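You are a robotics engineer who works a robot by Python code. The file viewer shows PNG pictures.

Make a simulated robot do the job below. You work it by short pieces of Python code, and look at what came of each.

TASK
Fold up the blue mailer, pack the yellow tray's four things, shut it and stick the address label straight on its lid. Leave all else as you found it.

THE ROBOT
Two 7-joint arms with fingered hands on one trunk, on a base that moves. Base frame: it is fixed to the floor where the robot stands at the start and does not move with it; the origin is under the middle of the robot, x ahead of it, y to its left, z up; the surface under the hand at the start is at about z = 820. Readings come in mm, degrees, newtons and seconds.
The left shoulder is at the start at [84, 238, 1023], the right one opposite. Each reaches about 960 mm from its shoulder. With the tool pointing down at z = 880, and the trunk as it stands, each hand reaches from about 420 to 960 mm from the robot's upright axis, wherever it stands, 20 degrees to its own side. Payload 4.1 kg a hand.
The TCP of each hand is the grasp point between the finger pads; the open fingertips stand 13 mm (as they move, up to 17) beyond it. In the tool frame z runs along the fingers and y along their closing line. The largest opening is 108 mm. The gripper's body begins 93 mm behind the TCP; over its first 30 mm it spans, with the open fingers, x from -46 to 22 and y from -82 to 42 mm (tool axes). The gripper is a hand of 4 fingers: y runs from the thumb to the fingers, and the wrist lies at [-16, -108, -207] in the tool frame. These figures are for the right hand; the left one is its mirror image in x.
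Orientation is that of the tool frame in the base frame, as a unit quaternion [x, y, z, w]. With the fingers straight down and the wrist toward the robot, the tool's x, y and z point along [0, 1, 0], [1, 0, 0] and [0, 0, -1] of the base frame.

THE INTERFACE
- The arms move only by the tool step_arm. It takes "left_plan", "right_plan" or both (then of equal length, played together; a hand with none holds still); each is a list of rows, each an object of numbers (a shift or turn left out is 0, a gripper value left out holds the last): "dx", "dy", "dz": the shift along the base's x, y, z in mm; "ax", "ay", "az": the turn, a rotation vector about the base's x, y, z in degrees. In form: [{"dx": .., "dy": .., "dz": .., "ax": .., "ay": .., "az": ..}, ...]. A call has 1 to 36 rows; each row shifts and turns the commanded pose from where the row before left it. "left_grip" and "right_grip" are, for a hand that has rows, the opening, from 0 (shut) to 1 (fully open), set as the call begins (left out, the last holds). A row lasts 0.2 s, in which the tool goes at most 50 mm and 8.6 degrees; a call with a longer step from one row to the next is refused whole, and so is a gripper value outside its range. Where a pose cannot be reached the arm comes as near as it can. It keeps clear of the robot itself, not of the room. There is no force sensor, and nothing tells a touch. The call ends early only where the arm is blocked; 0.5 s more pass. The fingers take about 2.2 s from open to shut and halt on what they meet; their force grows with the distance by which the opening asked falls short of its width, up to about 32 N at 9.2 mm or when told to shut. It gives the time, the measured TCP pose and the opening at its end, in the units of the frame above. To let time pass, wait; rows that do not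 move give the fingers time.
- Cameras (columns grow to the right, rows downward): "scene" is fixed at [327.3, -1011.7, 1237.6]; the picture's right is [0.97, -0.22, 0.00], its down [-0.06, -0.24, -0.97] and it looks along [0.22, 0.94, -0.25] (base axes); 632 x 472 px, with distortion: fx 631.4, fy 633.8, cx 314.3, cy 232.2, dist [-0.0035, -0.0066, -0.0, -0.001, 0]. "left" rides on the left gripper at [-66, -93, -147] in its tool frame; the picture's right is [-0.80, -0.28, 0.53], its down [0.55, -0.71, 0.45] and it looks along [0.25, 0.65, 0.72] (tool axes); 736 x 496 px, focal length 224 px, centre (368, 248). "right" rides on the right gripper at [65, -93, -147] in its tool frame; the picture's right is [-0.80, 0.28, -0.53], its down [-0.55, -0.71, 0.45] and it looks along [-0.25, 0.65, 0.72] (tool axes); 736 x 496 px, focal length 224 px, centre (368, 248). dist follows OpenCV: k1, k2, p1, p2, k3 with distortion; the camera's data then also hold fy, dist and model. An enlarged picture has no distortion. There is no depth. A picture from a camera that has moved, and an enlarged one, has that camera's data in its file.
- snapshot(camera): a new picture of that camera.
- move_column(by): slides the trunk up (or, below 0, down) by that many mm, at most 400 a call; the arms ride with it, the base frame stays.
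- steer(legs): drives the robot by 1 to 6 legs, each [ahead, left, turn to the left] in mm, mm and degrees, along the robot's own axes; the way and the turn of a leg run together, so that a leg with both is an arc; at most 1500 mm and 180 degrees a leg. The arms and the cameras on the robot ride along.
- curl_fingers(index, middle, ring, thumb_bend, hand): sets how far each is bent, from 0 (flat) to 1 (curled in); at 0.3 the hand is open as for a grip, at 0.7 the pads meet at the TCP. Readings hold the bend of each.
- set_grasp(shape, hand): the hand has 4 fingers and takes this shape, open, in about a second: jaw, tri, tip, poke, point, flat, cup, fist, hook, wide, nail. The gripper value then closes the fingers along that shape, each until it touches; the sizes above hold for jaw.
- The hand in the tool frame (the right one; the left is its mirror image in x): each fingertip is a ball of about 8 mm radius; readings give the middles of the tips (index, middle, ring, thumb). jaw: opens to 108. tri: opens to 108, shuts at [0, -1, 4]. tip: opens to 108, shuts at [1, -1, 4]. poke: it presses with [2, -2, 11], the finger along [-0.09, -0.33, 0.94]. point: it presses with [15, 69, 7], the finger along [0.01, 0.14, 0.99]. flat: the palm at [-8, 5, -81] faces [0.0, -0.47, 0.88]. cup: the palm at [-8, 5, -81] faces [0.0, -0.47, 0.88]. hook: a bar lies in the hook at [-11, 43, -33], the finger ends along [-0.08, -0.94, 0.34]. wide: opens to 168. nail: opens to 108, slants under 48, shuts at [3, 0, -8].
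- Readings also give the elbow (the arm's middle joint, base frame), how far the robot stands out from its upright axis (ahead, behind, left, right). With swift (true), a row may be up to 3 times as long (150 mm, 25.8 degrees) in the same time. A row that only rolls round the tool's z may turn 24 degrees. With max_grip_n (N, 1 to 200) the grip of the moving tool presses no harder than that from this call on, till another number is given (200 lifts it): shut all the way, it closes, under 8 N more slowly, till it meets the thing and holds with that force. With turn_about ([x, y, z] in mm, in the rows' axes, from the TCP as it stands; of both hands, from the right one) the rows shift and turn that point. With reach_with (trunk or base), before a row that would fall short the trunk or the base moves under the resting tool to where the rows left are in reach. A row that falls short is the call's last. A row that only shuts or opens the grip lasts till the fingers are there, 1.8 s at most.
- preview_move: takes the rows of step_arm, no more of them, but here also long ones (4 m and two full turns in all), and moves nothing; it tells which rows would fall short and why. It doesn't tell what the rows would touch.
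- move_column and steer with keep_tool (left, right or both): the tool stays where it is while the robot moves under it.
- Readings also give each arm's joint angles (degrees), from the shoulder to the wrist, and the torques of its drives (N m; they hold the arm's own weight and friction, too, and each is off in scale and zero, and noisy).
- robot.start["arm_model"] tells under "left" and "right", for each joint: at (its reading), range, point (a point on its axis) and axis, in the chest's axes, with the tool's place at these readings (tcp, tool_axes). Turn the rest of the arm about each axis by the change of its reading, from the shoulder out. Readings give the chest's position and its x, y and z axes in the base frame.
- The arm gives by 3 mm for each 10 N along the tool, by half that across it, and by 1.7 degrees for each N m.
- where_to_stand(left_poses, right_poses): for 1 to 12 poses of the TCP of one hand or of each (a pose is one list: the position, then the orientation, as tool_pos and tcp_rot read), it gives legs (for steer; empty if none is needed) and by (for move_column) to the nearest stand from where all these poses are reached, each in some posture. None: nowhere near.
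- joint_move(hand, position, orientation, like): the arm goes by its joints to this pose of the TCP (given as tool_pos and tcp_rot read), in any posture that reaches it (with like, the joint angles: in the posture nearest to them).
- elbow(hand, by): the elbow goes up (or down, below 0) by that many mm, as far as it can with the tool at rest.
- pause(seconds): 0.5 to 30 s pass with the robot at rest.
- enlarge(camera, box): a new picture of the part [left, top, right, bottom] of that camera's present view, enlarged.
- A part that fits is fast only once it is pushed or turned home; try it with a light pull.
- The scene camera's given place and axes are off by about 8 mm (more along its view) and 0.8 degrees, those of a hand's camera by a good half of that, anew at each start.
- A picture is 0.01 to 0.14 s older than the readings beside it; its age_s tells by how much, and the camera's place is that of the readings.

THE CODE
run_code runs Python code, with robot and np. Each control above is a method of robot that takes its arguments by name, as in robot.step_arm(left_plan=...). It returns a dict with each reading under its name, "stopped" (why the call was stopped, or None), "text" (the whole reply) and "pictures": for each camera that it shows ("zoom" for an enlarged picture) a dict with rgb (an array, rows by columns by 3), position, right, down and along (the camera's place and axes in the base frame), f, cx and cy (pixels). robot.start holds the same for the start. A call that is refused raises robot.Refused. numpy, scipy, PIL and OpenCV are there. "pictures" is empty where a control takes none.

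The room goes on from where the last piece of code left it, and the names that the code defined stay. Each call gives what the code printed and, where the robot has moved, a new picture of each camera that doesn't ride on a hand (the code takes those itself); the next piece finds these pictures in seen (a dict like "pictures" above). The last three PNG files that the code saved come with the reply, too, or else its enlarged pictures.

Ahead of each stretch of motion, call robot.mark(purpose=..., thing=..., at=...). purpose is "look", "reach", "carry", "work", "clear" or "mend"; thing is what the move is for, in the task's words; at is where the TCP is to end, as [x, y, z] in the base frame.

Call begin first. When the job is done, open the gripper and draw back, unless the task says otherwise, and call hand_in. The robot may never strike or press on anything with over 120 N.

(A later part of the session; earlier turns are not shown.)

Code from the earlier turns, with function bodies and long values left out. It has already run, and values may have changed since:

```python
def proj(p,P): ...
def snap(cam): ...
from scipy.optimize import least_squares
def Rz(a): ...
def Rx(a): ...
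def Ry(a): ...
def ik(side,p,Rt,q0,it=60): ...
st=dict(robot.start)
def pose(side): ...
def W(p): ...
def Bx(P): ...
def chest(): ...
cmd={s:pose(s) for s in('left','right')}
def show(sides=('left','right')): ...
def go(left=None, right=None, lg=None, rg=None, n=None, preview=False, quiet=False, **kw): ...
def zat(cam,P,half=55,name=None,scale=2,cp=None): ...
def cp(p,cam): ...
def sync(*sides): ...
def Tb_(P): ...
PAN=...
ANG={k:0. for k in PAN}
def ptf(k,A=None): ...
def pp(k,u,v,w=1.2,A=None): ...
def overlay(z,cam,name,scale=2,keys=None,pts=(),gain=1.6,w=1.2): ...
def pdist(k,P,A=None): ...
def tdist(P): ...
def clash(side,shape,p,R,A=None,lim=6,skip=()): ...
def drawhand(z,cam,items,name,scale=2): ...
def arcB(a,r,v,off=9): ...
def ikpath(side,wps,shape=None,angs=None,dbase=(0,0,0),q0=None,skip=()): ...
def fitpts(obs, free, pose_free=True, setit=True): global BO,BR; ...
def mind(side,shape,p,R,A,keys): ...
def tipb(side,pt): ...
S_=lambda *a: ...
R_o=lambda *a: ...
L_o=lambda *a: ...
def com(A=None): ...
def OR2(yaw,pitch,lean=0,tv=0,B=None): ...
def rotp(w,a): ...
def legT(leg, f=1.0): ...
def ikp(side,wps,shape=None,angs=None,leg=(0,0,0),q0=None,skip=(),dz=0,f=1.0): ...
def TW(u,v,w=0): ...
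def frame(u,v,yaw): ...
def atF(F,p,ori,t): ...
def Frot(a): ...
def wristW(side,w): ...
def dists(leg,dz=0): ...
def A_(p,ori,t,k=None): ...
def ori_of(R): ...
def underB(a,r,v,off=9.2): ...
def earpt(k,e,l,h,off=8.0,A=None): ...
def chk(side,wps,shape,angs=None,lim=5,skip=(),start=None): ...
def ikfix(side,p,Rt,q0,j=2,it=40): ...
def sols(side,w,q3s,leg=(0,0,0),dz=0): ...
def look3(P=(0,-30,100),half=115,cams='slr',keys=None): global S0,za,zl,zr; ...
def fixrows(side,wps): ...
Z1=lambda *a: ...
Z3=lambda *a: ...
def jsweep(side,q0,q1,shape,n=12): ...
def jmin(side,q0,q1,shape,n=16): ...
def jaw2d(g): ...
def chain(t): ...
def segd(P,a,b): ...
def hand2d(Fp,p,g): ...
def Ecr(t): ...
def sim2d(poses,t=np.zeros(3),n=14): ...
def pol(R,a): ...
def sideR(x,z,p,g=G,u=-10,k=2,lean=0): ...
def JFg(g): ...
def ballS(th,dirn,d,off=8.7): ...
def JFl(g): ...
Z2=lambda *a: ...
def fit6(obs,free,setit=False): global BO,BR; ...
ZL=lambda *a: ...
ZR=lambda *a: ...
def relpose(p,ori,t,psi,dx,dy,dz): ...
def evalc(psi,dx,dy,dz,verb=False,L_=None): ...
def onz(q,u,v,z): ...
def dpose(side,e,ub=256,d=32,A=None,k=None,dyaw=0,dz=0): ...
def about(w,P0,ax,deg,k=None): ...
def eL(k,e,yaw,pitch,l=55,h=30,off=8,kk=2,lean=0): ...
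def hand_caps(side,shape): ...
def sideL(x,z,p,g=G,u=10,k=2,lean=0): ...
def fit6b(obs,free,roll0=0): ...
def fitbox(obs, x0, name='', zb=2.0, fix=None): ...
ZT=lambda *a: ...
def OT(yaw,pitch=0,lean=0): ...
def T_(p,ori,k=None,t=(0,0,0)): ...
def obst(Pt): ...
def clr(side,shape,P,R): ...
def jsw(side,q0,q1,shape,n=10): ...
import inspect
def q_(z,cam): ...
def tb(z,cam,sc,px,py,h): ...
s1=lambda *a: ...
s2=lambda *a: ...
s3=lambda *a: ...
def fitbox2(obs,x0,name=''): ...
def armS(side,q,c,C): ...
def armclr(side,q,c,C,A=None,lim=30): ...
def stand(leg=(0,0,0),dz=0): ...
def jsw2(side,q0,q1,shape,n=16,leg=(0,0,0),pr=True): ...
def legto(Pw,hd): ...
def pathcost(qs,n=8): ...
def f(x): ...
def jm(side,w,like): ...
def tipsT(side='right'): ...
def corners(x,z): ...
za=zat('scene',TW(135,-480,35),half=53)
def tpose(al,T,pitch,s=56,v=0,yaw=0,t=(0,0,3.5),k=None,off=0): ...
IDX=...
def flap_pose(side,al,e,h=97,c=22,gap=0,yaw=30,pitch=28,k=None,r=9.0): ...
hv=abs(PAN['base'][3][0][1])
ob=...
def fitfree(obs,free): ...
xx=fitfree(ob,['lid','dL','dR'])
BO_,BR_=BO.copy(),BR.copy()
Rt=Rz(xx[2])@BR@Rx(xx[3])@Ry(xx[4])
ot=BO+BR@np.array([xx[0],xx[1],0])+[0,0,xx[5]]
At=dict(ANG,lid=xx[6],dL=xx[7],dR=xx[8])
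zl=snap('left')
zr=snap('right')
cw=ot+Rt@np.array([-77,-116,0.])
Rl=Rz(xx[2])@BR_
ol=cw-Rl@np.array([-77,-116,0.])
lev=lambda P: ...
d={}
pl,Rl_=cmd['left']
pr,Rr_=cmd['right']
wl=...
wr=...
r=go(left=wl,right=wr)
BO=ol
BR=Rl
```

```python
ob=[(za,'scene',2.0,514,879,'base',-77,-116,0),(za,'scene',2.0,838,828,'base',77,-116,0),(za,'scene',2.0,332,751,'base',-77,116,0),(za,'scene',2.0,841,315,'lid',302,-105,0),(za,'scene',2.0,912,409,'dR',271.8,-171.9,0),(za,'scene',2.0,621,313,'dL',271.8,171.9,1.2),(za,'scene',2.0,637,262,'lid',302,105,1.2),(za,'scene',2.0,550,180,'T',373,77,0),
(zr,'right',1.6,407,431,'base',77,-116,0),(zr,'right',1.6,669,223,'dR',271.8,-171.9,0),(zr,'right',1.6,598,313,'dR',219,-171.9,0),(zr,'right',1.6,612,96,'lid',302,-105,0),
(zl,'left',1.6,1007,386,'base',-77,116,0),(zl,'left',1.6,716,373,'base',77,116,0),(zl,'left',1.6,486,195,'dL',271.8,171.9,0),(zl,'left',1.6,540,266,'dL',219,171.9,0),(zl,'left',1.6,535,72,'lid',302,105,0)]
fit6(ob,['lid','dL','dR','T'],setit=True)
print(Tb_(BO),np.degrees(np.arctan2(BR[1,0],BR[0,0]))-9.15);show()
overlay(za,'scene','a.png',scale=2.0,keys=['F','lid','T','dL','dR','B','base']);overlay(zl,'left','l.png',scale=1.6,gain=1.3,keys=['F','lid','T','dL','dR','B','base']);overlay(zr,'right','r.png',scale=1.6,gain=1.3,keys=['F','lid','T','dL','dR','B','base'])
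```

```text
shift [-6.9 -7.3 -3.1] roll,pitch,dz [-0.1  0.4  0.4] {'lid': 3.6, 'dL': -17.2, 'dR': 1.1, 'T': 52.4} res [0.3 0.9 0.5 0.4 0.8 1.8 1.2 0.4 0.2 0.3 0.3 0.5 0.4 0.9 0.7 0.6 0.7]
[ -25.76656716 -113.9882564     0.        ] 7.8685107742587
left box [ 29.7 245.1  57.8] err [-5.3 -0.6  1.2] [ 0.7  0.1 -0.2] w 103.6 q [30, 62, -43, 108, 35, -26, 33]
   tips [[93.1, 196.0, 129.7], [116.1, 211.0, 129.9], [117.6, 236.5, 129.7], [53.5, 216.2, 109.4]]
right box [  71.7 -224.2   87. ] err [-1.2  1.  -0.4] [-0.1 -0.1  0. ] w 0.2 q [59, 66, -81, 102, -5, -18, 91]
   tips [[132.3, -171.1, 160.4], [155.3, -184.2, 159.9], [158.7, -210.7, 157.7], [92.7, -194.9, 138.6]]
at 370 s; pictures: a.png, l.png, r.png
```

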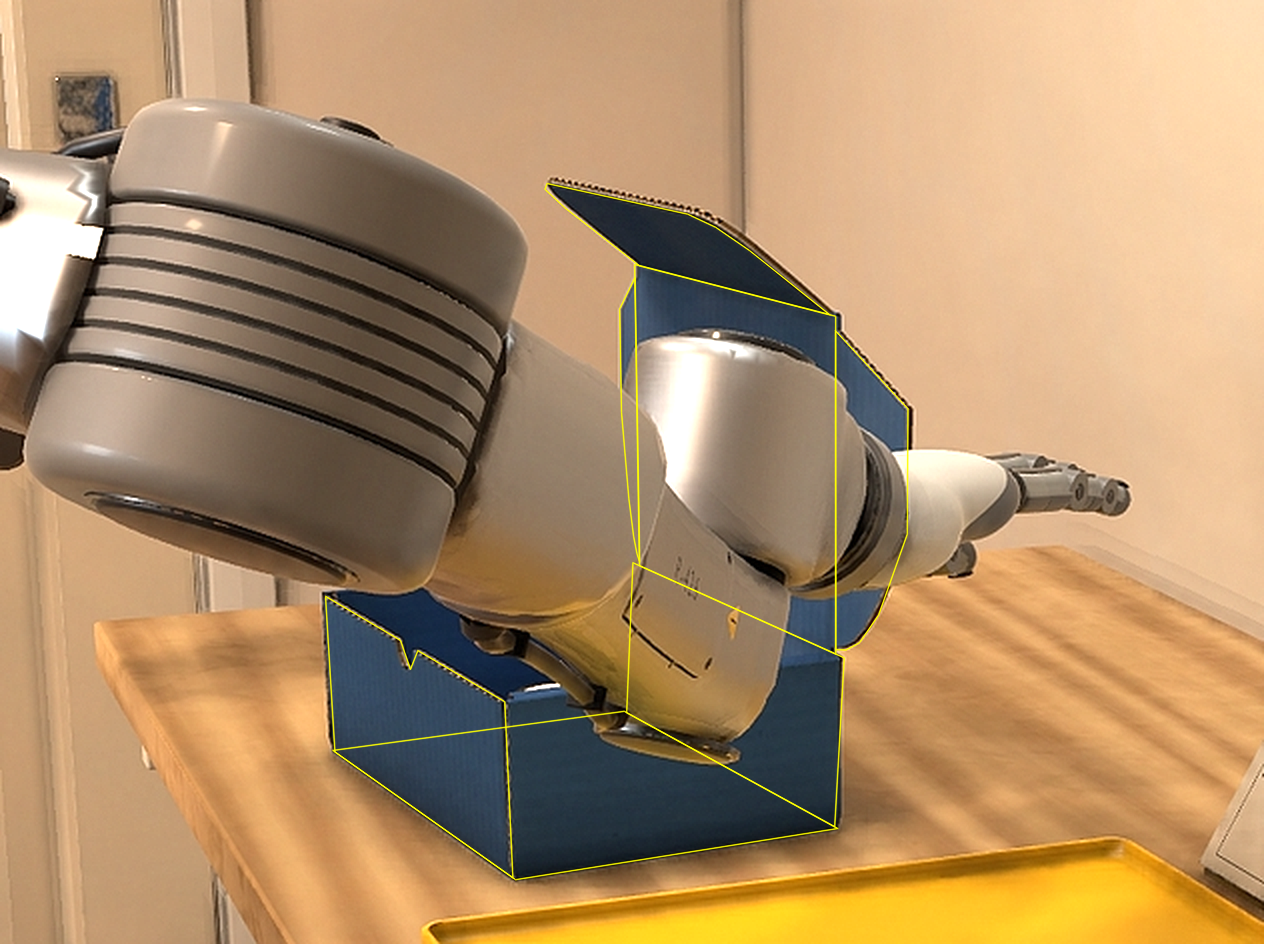

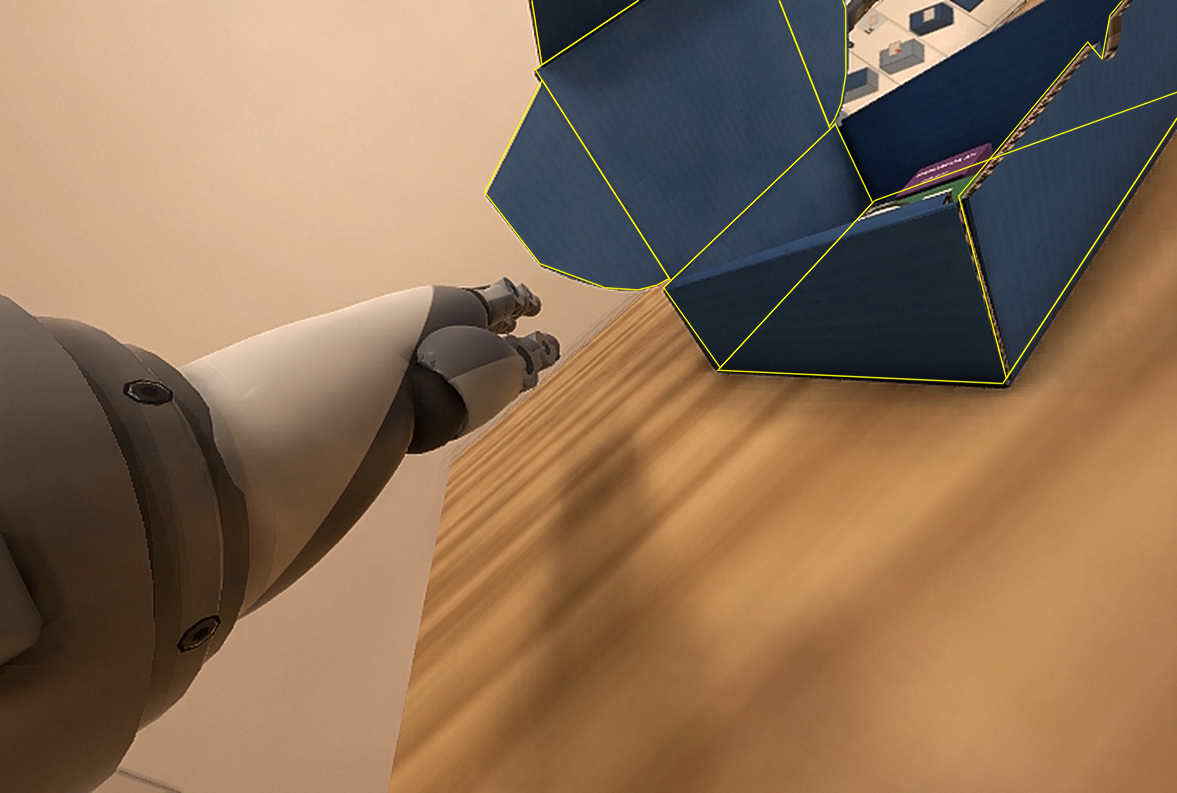

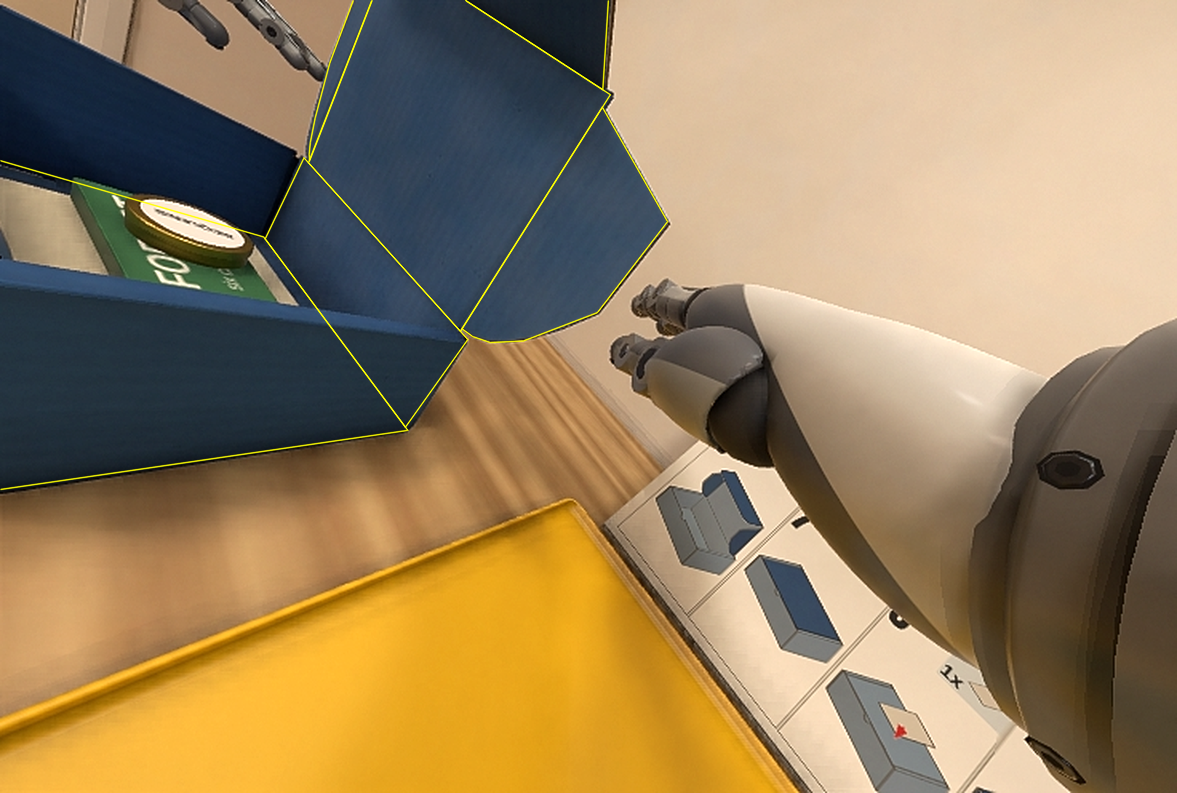

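```python
IDX={'right':(np.array([8,38,-90.]),np.array([12.8,104.2,-27.2])),'left':(np.array([-8,38,-90.]),np.array([-12.6,103.4,-27.0]))}
def flap_pose(side,al,e,h=77,c=27,gap=0,yaw=30,pitch=33,k=None,r=9.0):
    sg=1 if side=='left' else -1;key='dL' if side=='left' else 'dR';A=dict(ANG);A.update({'lid':al,key:e})
    R=OR2(-sg*yaw,pitch,0);a,b=IDX[side];f=(b-a)/np.linalg.norm(b-a);fb=BR.T@R@f
    E=pp(key,153+h,sg*171.9,0,A);ed=pp(key,154+h,sg*171.9,0,A)-E;no=pp(key,153+h,sg*171.9,-1,A)-E;din=pp(key,153+h,sg*170.9,0,A)-E
    n=np.cross(fb,ed);n/=np.linalg.norm(n)
    if n[1]*sg<0:n=-n
    tip=E+n*r+fb*c
    if (tip-E)@no<r-0.5:
        tip=E+din*c*0.98-ed*c*0.2+no*(r-0.5)
    tip=tip+np.array([0,sg*gap,0])     # stand-off is straight outward
    w=(W(tip)-R@b,R);return w if k is None else w+(k,)
sync('left','right')
preL=[A_((118,188,140),(-30,31,0),IDX['left'][1],2),flap_pose('left',3.6,-17.2,gap=7,k=2)]
preR=[flap_pose('right',3.6,1.1,gap=7,k=4)]
print('L');chk('left',preL,'flat',lim=12);print('R');chk('right',preR,'flat',lim=12)
s1_=[(5,-15,1.5),(13,-9,3),(22,-2,6),(31,6,9)]
L1=[flap_pose('left',a,eL,gap=0.5,k=2) for a,eL,eR in s1_];R1=[flap_pose('right',a,eR,gap=0.5,k=2) for a,eL,eR in s1_];A1=[dict(lid=a,dL=eL,dR=eR) for a,eL,eR in s1_]
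print('L');chk('left',L1,'flat',angs=A1,lim=12,start=preL[-1][:2]);print('R');chk('right',R1,'flat',angs=A1,lim=12,start=preR[-1][:2])
for side,ws in(('left',preL+L1),('right',preR+R1)): print(side,[Bx(w[0]+w[1]@IDX[side][1]).round().tolist() for w in ws])
c,C=chest()
for side in('right','left'):
    key='dL' if side=='left' else 'dR';q=st[side+'_joint angles']
    for s_ in[(31,8),(20,40),(10,62),(9,98),(35,98),(56,96)]:
        w=flap_pose(side,*s_);A=dict(ANG);A.update({'lid':s_[0],key:s_[1]});q,e,mg=ik(side,C.T@(w[0]-c),C.T@w[1],q)
        print(s_,'tip',Bx(w[0]+w[1]@IDX[side][1]).round(),q.round(),clash(side,'flat',*w,A,lim=8),'|',armclr(side,q,c,C,A,lim=50))
```

```text
L
0 [ 60 236  64] wr 535 
1 [ 74 216  70] wr 539 index/dL:5
R
0 [  53 -219   70] wr 487 index/dR:5
L
0 [ 70 210  71] wr 534 index/dL:-1
1 [ 52 211  72] wr 518 index/dL:-1
2 [ 32 212  70] wr 501 index/dL:-1
3 [ 13 212  62] wr 486 index/dL:-0
R
0 [  50 -213   70] wr 484 index/dR:0
1 [  38 -213   70] wr 473 index/dR:0
2 [  23 -212   66] wr 461 index/dR:-0
3 [   9 -212   60] wr 451 index/dR:-0
left [[118.0, 188.0, 140.0], [130.0, 169.0, 149.0], [126.0, 163.0, 150.0], [108.0, 164.0, 151.0], [88.0, 165.0, 149.0], [69.0, 165.0, 141.0]]
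right [[109.0, -172.0, 150.0], [107.0, -165.0, 150.0], [94.0, -165.0, 149.0], [79.0, -165.0, 146.0], [66.0, -164.0, 140.0]]
(31, 8) tip [  67. -164.  140.] [ 32.  58. -54. 113.  -3. -30.  68.] index/dR:-1 | 
(20, 40) tip [  47. -150.  137.] [ 26.  53. -48. 117.   1. -35.  59.] index/dR:0 | 
(10, 62) tip [  43. -132.  146.] [ 26.  50. -46. 119.   3. -39.  55.] index/dR:-1 | 
(9, 98) tip [  34. -109.  145.] [ 26.  46. -46. 120.   2. -43.  53.] index/dR:-1 | 
(35, 98) tip [   9. -109.  118.] [ 20.  44. -46. 121.  -3. -42.  52.] index/dR:-1 | 
(56, 96) tip [  -0. -110.   89.] [ 17.  43. -46. 119.  -7. -38.  52.] index/SR:-0 middle/SR:6 thumb/SR:7 index/sR:-0 middle/sR:6 index/IR:1 index/dR:-1 | flange/tray:49
(31, 8) tip [ 67. 164. 140.] [ 25.  58. -40. 111.  26. -23.  36.] index/dL:-1 | 
(20, 40) tip [ 47. 150. 136.] [ 22.  57. -39. 114.  21. -25.  40.] index/dL:-0 | 
(10, 62) tip [ 43. 132. 146.] [ 23.  56. -40. 116.  18. -28.  43.] index/dL:-1 | 
(9, 98) tip [ 34. 109. 145.] [ 24.  54. -42. 118.  14. -31.  45.] index/dL:-1 | 
(35, 98) tip [  9. 109. 118.] [ 19.  54. -42. 119.   7. -29.  48.] index/dL:-1 | 
(56, 96) tip [ -0. 110.  89.] [ 16.  52. -43. 116.   3. -26.  49.] thumb/eFL:7 index/SL:1 middle/SL:5 thumb/SL:5 index/sL:-0 middle/sL:5 index/IL:0 index/dL:-1 |
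at 370 s; pictures: none, as the robot has not moved
```

```python
HH=81
preL=[A_((118,188,141),(-30,31,0),IDX['left'][1],2),flap_pose('left',3.6,-17.2,h=HH,gap=7,k=2)]
preR=[flap_pose('right',3.6,1.1,h=HH,gap=7,k=4)]
L1=[flap_pose('left',a,eL,h=HH,gap=0.5,k=2) for a,eL,eR in s1_];R1=[flap_pose('right',a,eR,h=HH,gap=0.5,k=2) for a,eL,eR in s1_]
robot.mark(purpose='work',thing="fold in the dust flaps of the blue mailer",at=R1[-1][0].round().tolist())
r=go(left=preL+L1,right=preR+R1)
print(st['right_fingertips'][0],st['left_fingertips'][0])
ANG.update(A1[-1])
KK=['F','lid','T','dL','dR','B','base']
look3((20,0,130),half=125,cams='slr',keys=KK)
```

```text
>> left joints allow a turn about the tool's z of: [20.0, -140.0]
  >> right joints allow a turn about the tool's z of: [120.0, -310.0]
left box [ 12.1 209.2  66.9] err [ 1.3 -2.4  1.2] [-0.5  0.  -0.1] w 0.0 q [24, 57, -38, 112, 28, -24, 34]
   tips [[68.0, 162.9, 146.4], [91.4, 177.2, 147.4], [93.9, 202.6, 145.8], [30.8, 182.9, 121.8]]
right box [   8.  -210.7   63.9] err [0.7 0.9 0.2] [0.6 0.1 0. ] w 0.2 q [43, 66, -70, 111, -20, -27, 96]
   tips [[64.4, -163.7, 145.5], [87.2, -178.0, 144.8], [89.9, -204.4, 141.3], [26.0, -185.2, 118.5]]
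[13.3, 105.2, -28.4] [-12.5, 103.4, -27.2]
at 373 s; pictures: scene, a.png, r.png, l.png
```

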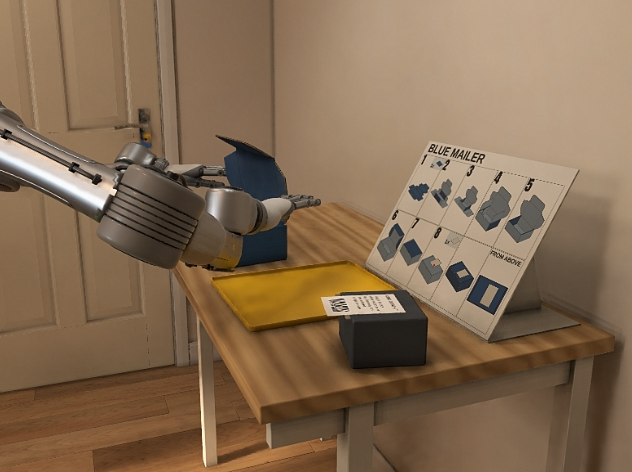

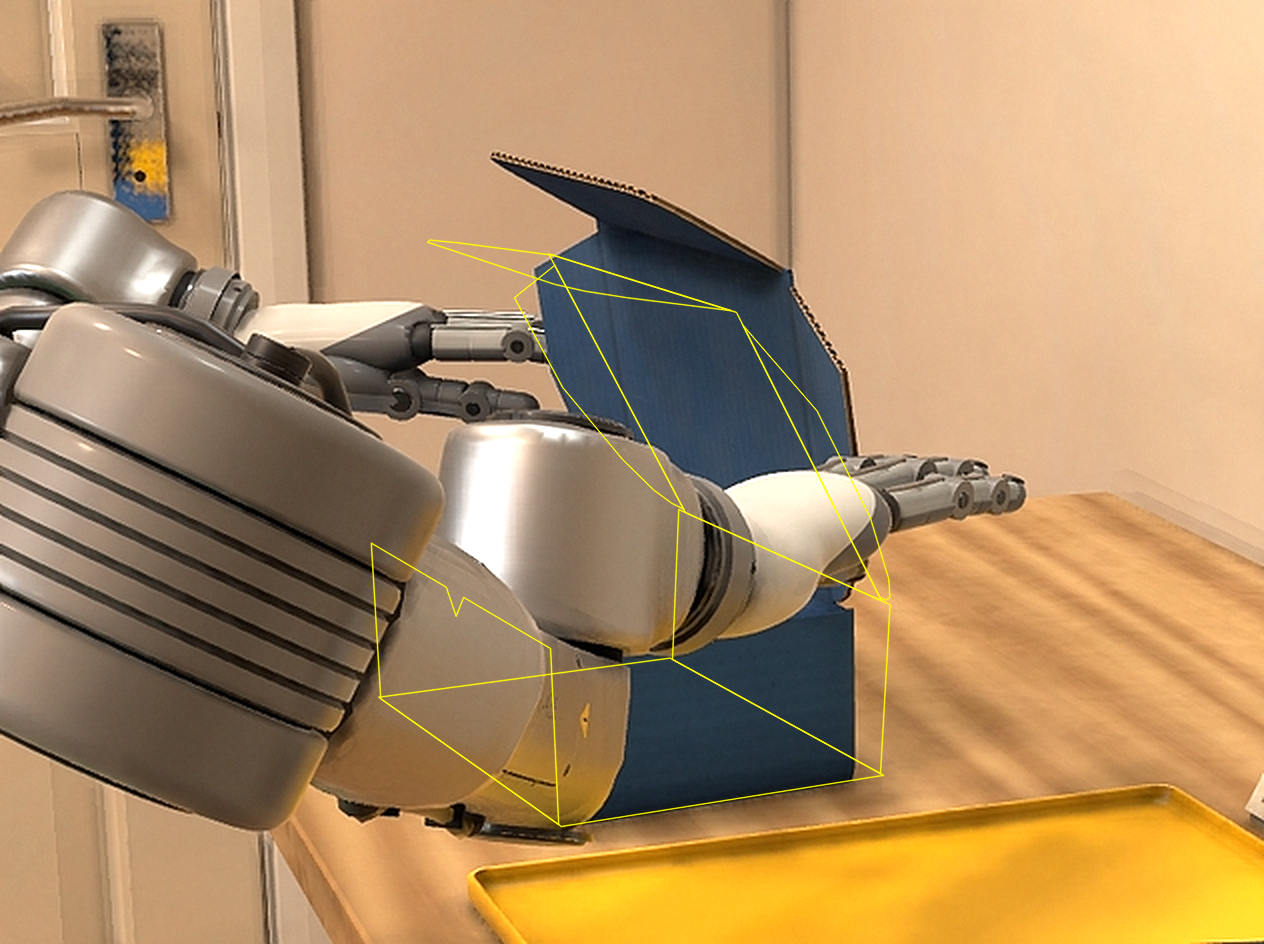

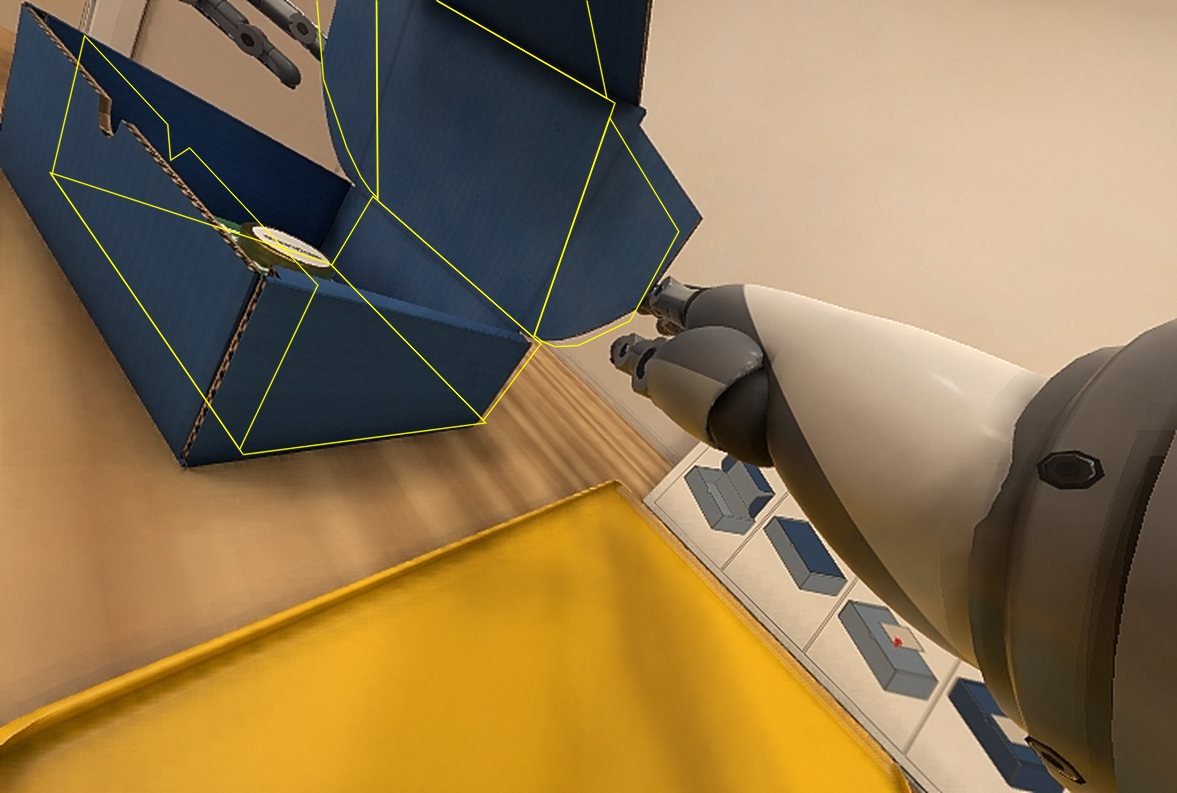

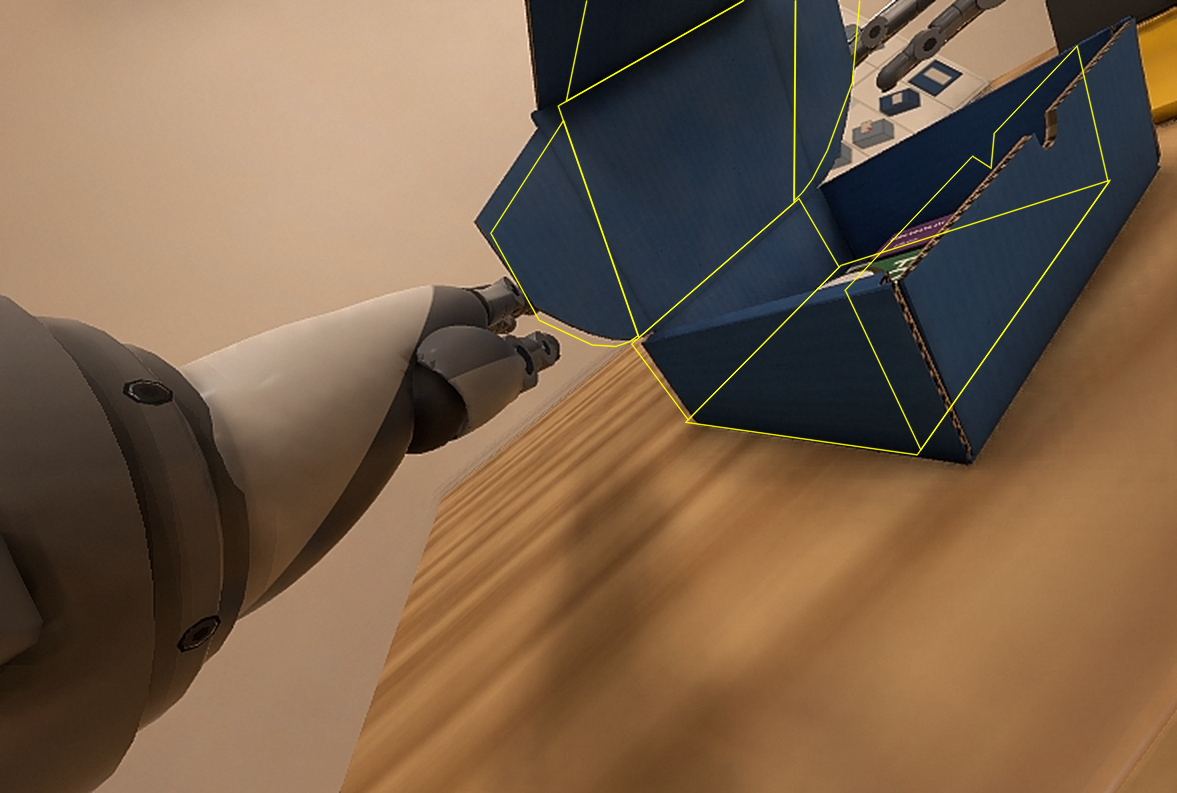

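```python
ob=[(za,'scene',2.0,855,780,'base',77,-116,0),(za,'scene',2.0,791,271,'lid',302,-105,0),(za,'scene',2.0,846,372,'dR',271.8,-171.9,0),(za,'scene',2.0,535,268,'dL',271.8,171.9,1.2),(za,'scene',2.0,596,218,'lid',302,105,1.2),(za,'scene',2.0,493,157,'T',373,77,0),
(zr,'right',1.6,185,467,'base',-77,-116,0),(zr,'right',1.6,481,421,'base',77,-116,0),(zr,'right',1.6,702,218,'dR',271.8,-171.9,0),(zr,'right',1.6,646,110,'lid',302,-105,0),(zr,'right',1.6,522,332,'lid',153,-105,1.2),
(zl,'left',1.6,971,463,'base',-77,116,0),(zl,'left',1.6,692,420,'base',77,116,0),(zl,'left',1.6,475,221,'dL',271.8,171.9,0),(zl,'left',1.6,532,115,'lid',302,105,0),(zl,'left',1.6,1159,166,'base',-77,-116,0),(zl,'left',1.6,654,331,'lid',153,105,1.2)]
fit6(ob,['lid','dL','dR','T','B'],setit=True)
print(Tb_(BO),np.degrees(np.arctan2(BR[1,0],BR[0,0]))-9.15);show()
def where_on(side,key):
    p,R=pose(side);Rk,tk=ptf(key);a=IDX[side][0];b=np.array(st[side+'_fingertips'][0]);f=(b-a)/np.linalg.norm(b-a)
    for c_ in(0,15,27,40):
        loc=Rk.T@(Bx(p+R@(b-f*c_))-tk);print(side,'c',c_,'h,d,w',(loc[0]-153).round(1),(abs(loc[1])-104.9).round(1),loc[2].round(1))
where_on('left','dL');where_on('right','dR')
overlay(za,'scene','a.png',scale=2.0,keys=KK);overlay(zl,'left','l.png',scale=1.6,gain=1.3,keys=KK);overlay(zr,'right','r.png',scale=1.6,gain=1.3,keys=KK)
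```

```text
shift [-14.1  -1.2  -0.2] roll,pitch,dz [-0.1 -0.5  0.4] {'lid': 10.7, 'dL': 9.9, 'dR': 11.1, 'T': 51.9, 'B': 88.6} res [0.8 0.1 0.7 0.4 0.3 0.4 0.8 2.9 0.7 0.2 0.5 1.  2.6 1.3 1.2 0.1 1.6]
[ -39.53921393 -117.09379455    0.        ] 7.668804112591259
left box [ 25.4 210.4  66.9] err [ 1.3 -2.4  1.2] [-0.5  0.  -0.1] w 0.0 q [24, 57, -38, 112, 28, -24, 34]
   tips [[81.5, 164.4, 146.4], [104.9, 178.8, 147.4], [107.2, 204.2, 145.8], [44.2, 184.3, 121.8]]
right box [  22.8 -209.5   63.9] err [0.7 0.9 0.2] [0.6 0.1 0. ] w 0.2 q [43, 66, -70, 111, -20, -27, 96]
   tips [[79.1, -162.2, 145.5], [101.9, -176.5, 144.8], [104.7, -202.8, 141.3], [40.7, -183.9, 118.5]]
left c 0 h,d,w 67.1 56.1 -23.2
left c 15 h,d,w 71.8 66.1 -13.0
left c 27 h,d,w 75.6 74.0 -4.8
left c 40 h,d,w 79.7 82.6 4.1
right c 0 h,d,w 66.6 54.0 -21.3
right c 15 h,d,w 70.9 64.3 -11.4
right c 27 h,d,w 74.4 72.6 -3.4
right c 40 h,d,w 78.2 81.5 5.2
at 373 s; pictures: a.png, l.png, r.png
```

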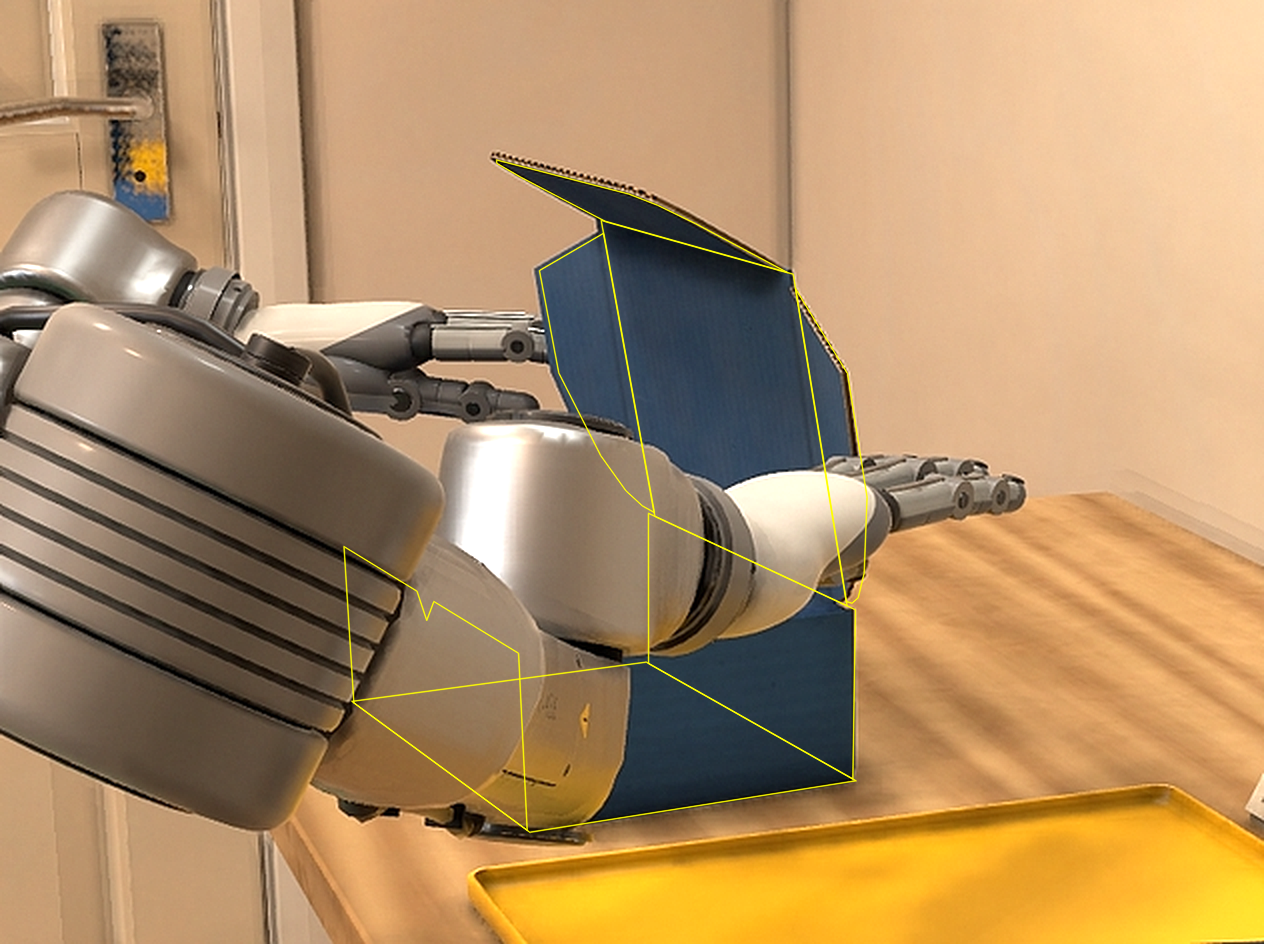

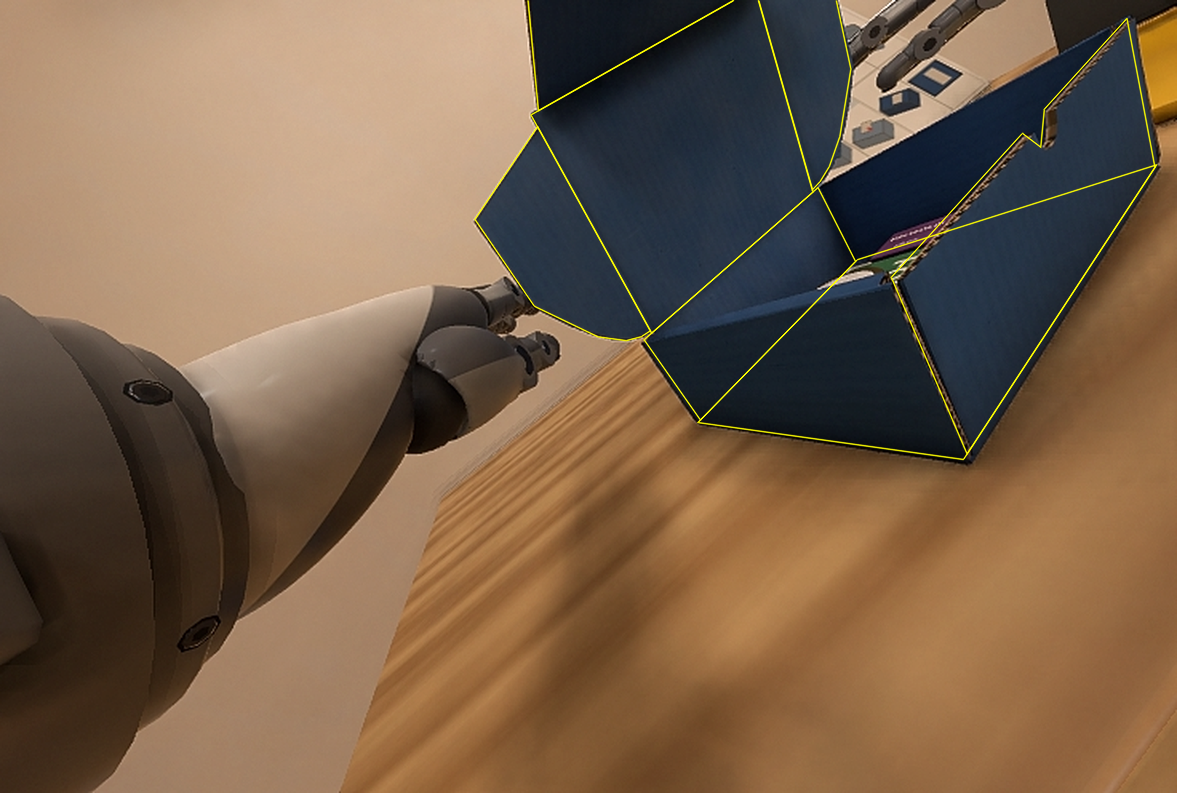

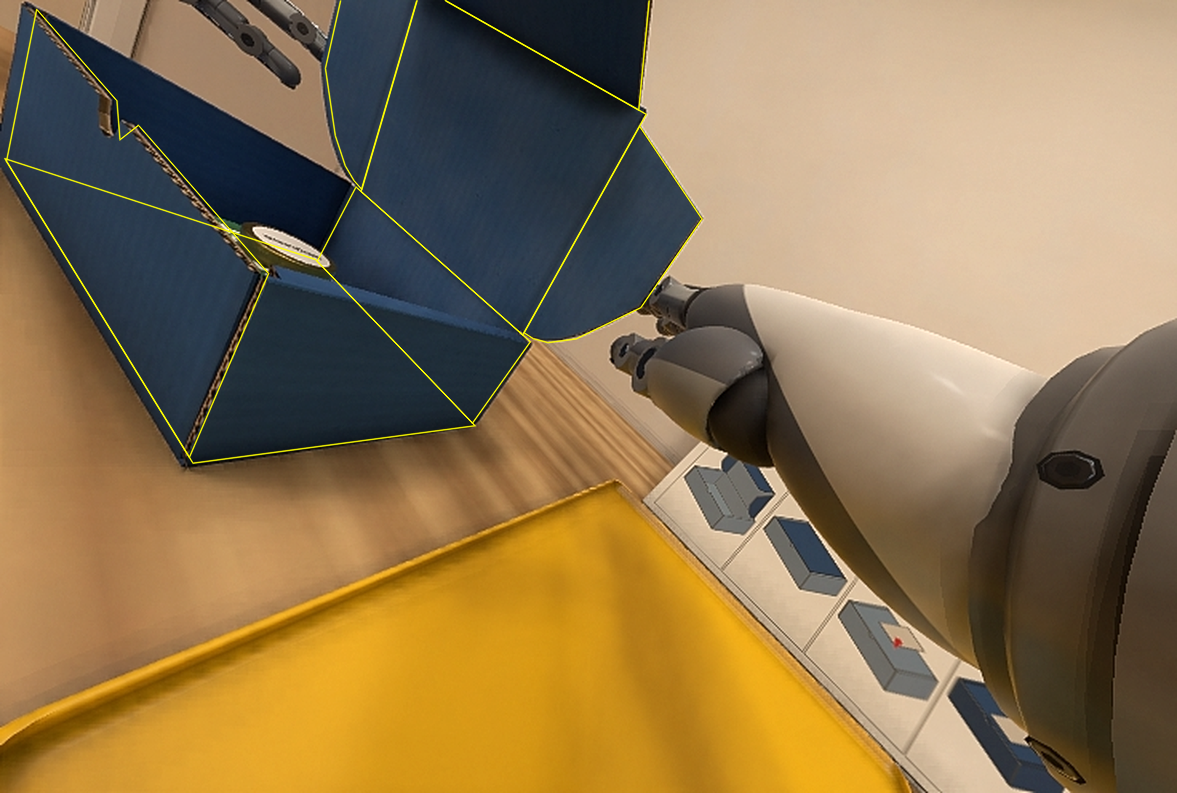

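```python
sync('left','right')
def fp2(side,al,e,**kw): return flap_pose(side,al,e,h=75,c=26,r=8,**kw)
for side,key in(('left','dL'),('right','dR')):
    w=fp2(side,ANG['lid'],ANG[key]);print(side,'model - now',((w[0]-cmd[side][0])@BR).round(1))
s2_=[(10,22),(8,36),(6,50),(5,64),(4,76),(4,87)]
L2=[fp2('left',a,e,k=2) for a,e in s2_];R2=[fp2('right',a,e,k=2) for a,e in s2_];A2=[dict(lid=a,dL=e,dR=e) for a,e in s2_]
print('L');chk('left',L2,'flat',angs=A2,lim=10);print('R');chk('right',R2,'flat',angs=A2,lim=10)
c,C=chest();q=st['right_joint angles']
print('arm',armclr('right',q,c,C,lim=60))
robot.mark(purpose='work',thing="fold in the dust flaps of the blue mailer",at=R2[-1][0].round().tolist())
r=go(left=L2,right=R2)
print(st['right_fingertips'][0],st['left_fingertips'][0])
ANG.update(A2[-1])
look3((20,0,130),half=125,cams='slr',keys=KK)
```

```text
left model - now [0.3 0.3 0.2]
right model - now [ 1.2 -1.4  2.5]
L
0 [ 13 207  65] wr 474 index/dL:-1
1 [  1 199  65] wr 461 index/dL:-1
2 [ -8 189  65] wr 450 index/dL:-1
3 [-16 178  66] wr 440 index/dL:-2
4 [-19 170  67] wr 435 index/dL:-2
5 [-22 163  67] wr 431 index/dL:-2
R
0 [  13 -208   65] wr 440 index/dR:-2
1 [   1 -200   64] wr 429 index/dR:-1
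2 [  -9 -189   65] wr 419 index/dR:-1
3 [ -16 -178   66] wr 412 index/dR:-2
4 [ -19 -171   66] wr 408 index/dR:-2
5 [ -22 -163   66] wr 406 index/dR:-2
arm wrist/tray:58
  >> left joints allow a turn about the tool's z of: [40.0, -120.0]
  >> right joints allow a turn about the tool's z of: [90.0, -320.0]
left box [-22.3 164.3  64.9] err [-0.4  1.6 -1.9] [0.  0.1 0.1] w 0.0 q [18, 52, -36, 121, 18, -34, 37]
   tips [[32.6, 114.8, 147.5], [57.3, 132.0, 145.1], [59.6, 157.4, 143.7], [-3.4, 137.7, 119.6]]
right box [ -23.6 -165.8   65.9] err [-1.2 -2.6 -0.3] [ 0.2  0.  -0.1] w 103.8 q [44, 63, -75, 120, -20, -40, 94]
   tips [[32.0, -119.3, 142.4], [55.6, -132.6, 146.7], [58.3, -159.0, 143.4], [-5.9, -139.5, 120.6]]
[12.8, 101.5, -25.1] [-15.6, 105.5, -30.1]
at 376 s; pictures: scene, a.png, r.png, l.png
```

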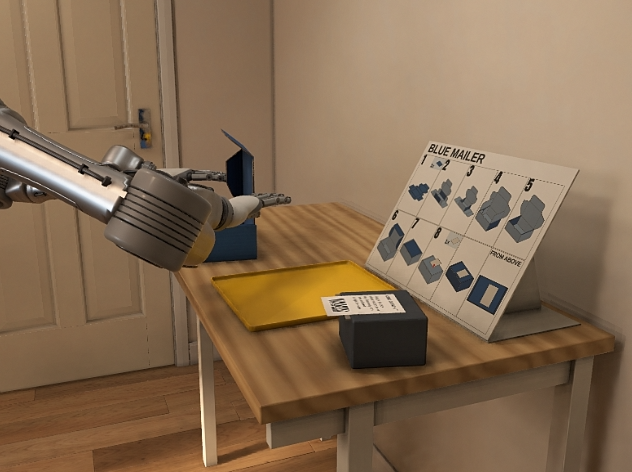

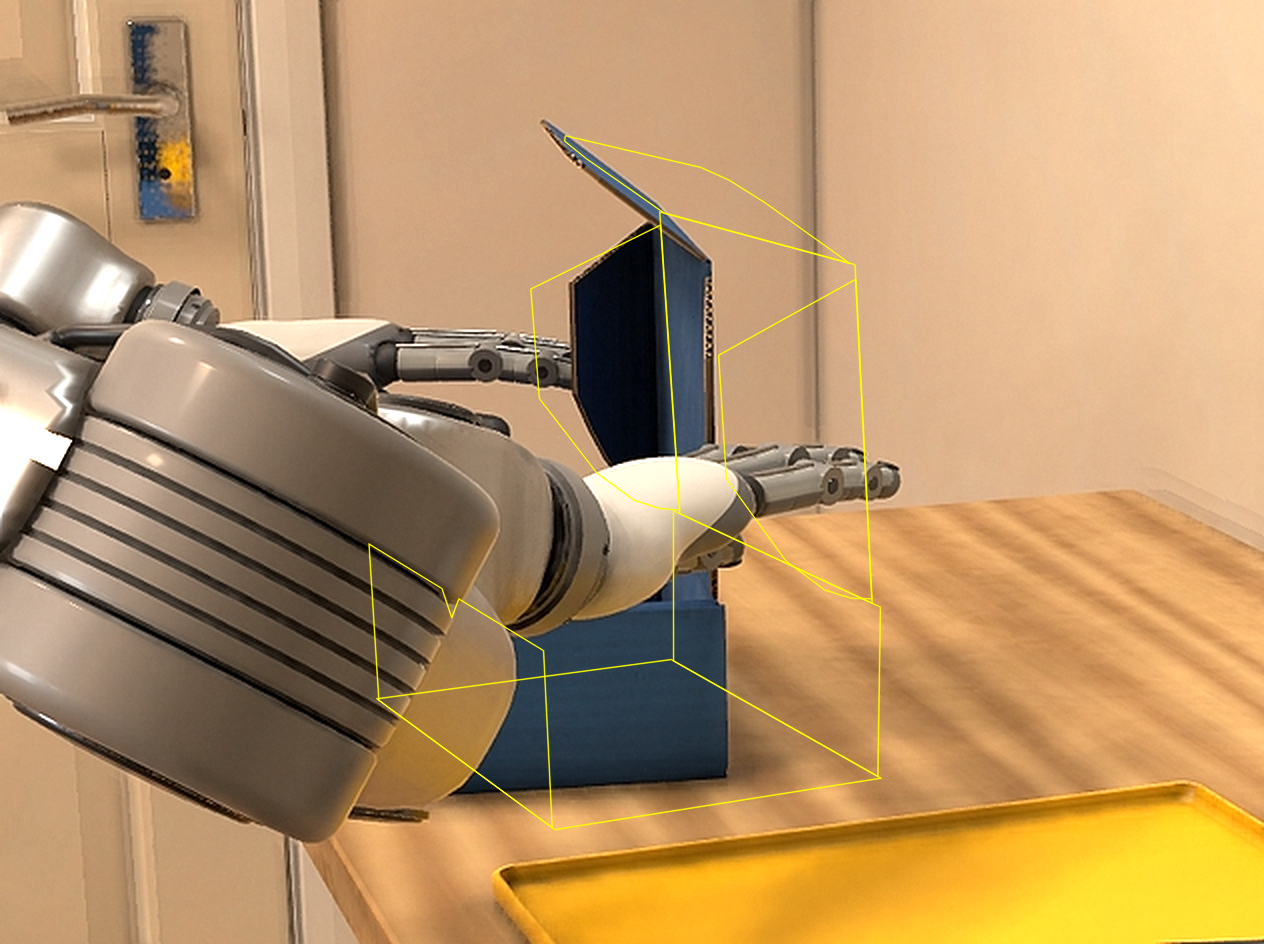

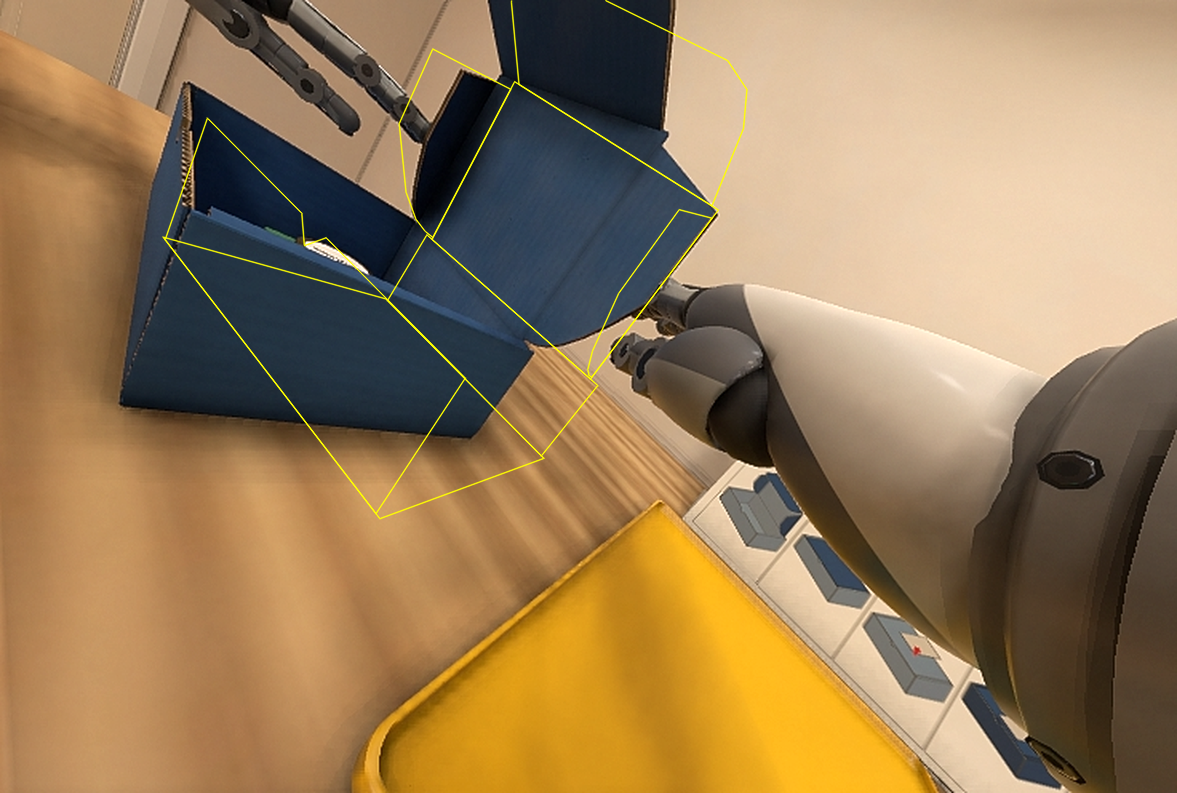

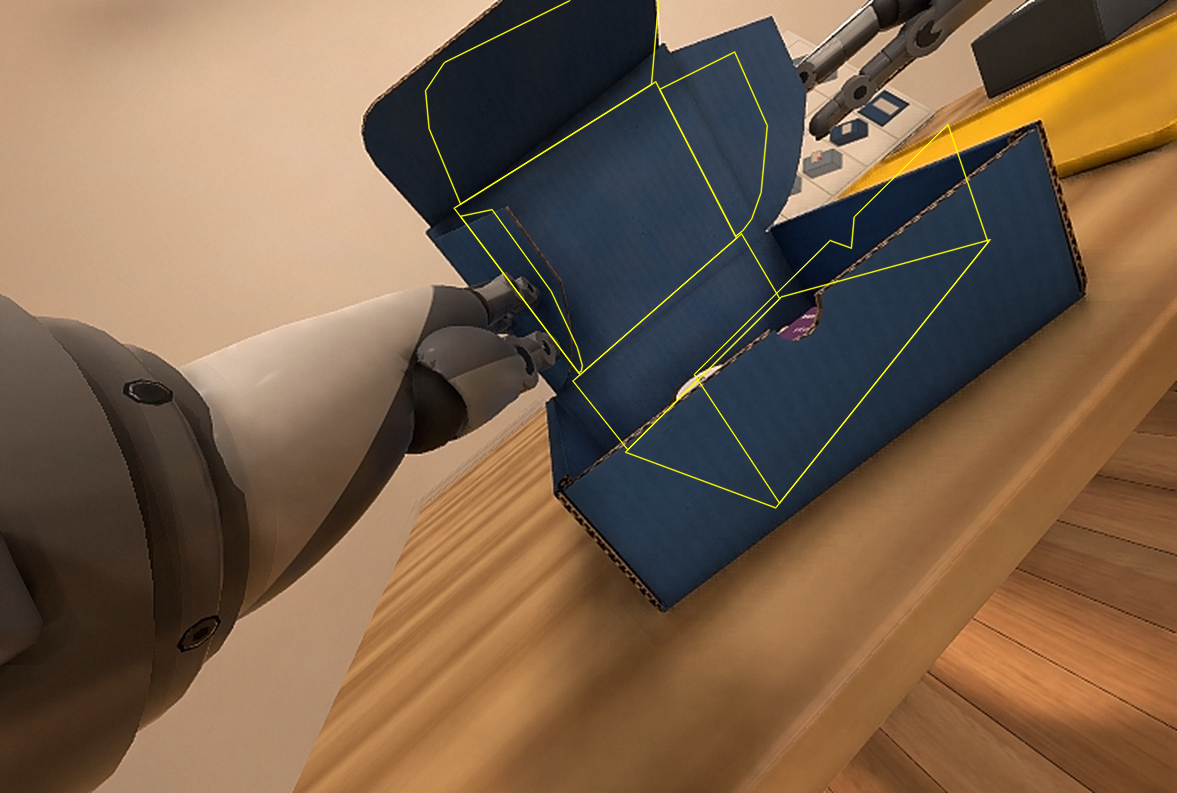

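```python
ob=[(za,'scene',2.0,728,776,'base',77,-116,0),(za,'scene',2.0,708,262,'lid',302,-105,0),(za,'scene',2.0,571,284,'dL',271.8,171.9,1.2),(za,'scene',2.0,543,121,'T',373,77,0),
(zr,'right',1.6,121,404,'base',-77,-116,0),(zr,'right',1.6,471,437,'base',77,-116,0),(zr,'right',1.6,717,213,'dR',271.8,-171.9,0),(zr,'right',1.6,668,134,'lid',302,-105,0),(zr,'right',1.6,463,71,'dL',271.8,171.9,0),(zr,'right',1.6,523,341,'lid',153,-105,1.2),
(zl,'left',1.6,664,610,'base',-77,116,0),(zl,'left',1.6,1085,294,'base',-77,-116,0),(zl,'left',1.6,507,208,'dL',271.8,171.9,0),(zl,'left',1.6,427,232,'lid',302,105,0),(zl,'left',1.6,772,16,'dR',271.8,-171.9,0),(zl,'left',1.6,664,44,'lid',302,-105,0)]
ANG.update(dL=110,dR=10)
for i in range(2): fit6(ob,['lid','dL','dR','T','B'],setit=True)
print(Tb_(BO),np.degrees(np.arctan2(BR[1,0],BR[0,0]))-9.15);show()
where_on('left','dL');where_on('right','dR')
print('corners T',[Tb_(W((a,b,0))).round()[:2].tolist() for a in(-77,77) for b in(-116,116)])
overlay(za,'scene','a.png',scale=2.0,keys=KK);overlay(zl,'left','l.png',scale=1.6,gain=1.3,keys=KK);overlay(zr,'right','r.png',scale=1.6,gain=1.3,keys=KK)
```

```text
shift [-21.7  51.3 -16.9] roll,pitch,dz [-0.  -0.  -0.2] {'lid': -1.5, 'dL': 138.9, 'dR': 8.4, 'T': 51.5, 'B': 91.6} res [1.6 0.4 1.2 0.9 0.9 1.6 0.1 0.6 0.7 1.  1.  0.7 1.8 1.1 1.1 1. ]
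shift [-0.  0. -0.] roll,pitch,dz [-0.   0.  -0.2] {'lid': -1.4, 'dL': 138.9, 'dR': 8.4, 'T': 51.5, 'B': 91.6} res [1.6 0.4 1.2 1.  0.9 1.6 0.1 0.5 0.7 1.  1.  0.7 1.8 1.1 1.1 1.1]
[-67.92433566 -69.16255222   0.        ] -9.256637321682874
left box [-33.4 107.9  64.9] err [-0.8  1.4 -1.9] [-0.   0.1  0.1] w 0.0 q [18, 52, -36, 121, 18, -34, 37]
   tips [[33.5, 76.6, 147.5], [52.1, 100.2, 145.1], [46.9, 125.2, 143.7], [-7.6, 88.0, 119.6]]
right box [  61.4 -208.2   65.9] err [-0.4 -2.9 -0.3] [ 0.1  0.  -0.1] w 103.8 q [44, 63, -75, 120, -20, -40, 94]
   tips [[101.1, -147.5, 142.4], [127.6, -153.4, 146.7], [137.8, -177.9, 143.4], [70.7, -177.9, 120.6]]
left c 0 h,d,w 69.8 47.9 -10.7
left c 15 h,d,w 72.1 53.8 -24.3
left c 27 h,d,w 73.9 58.5 -35.2
left c 40 h,d,w 75.9 63.6 -47.0
right c 0 h,d,w 64.4 38.2 -31.8
right c 15 h,d,w 67.7 50.7 -24.2
right c 27 h,d,w 70.3 60.7 -18.0
right c 40 h,d,w 73.2 71.5 -11.4
corners T [[-163.0, -171.0], [-125.0, 58.0], [-11.0, -196.0], [27.0, 33.0]]
at 376 s; pictures: a.png, l.png, r.png
```

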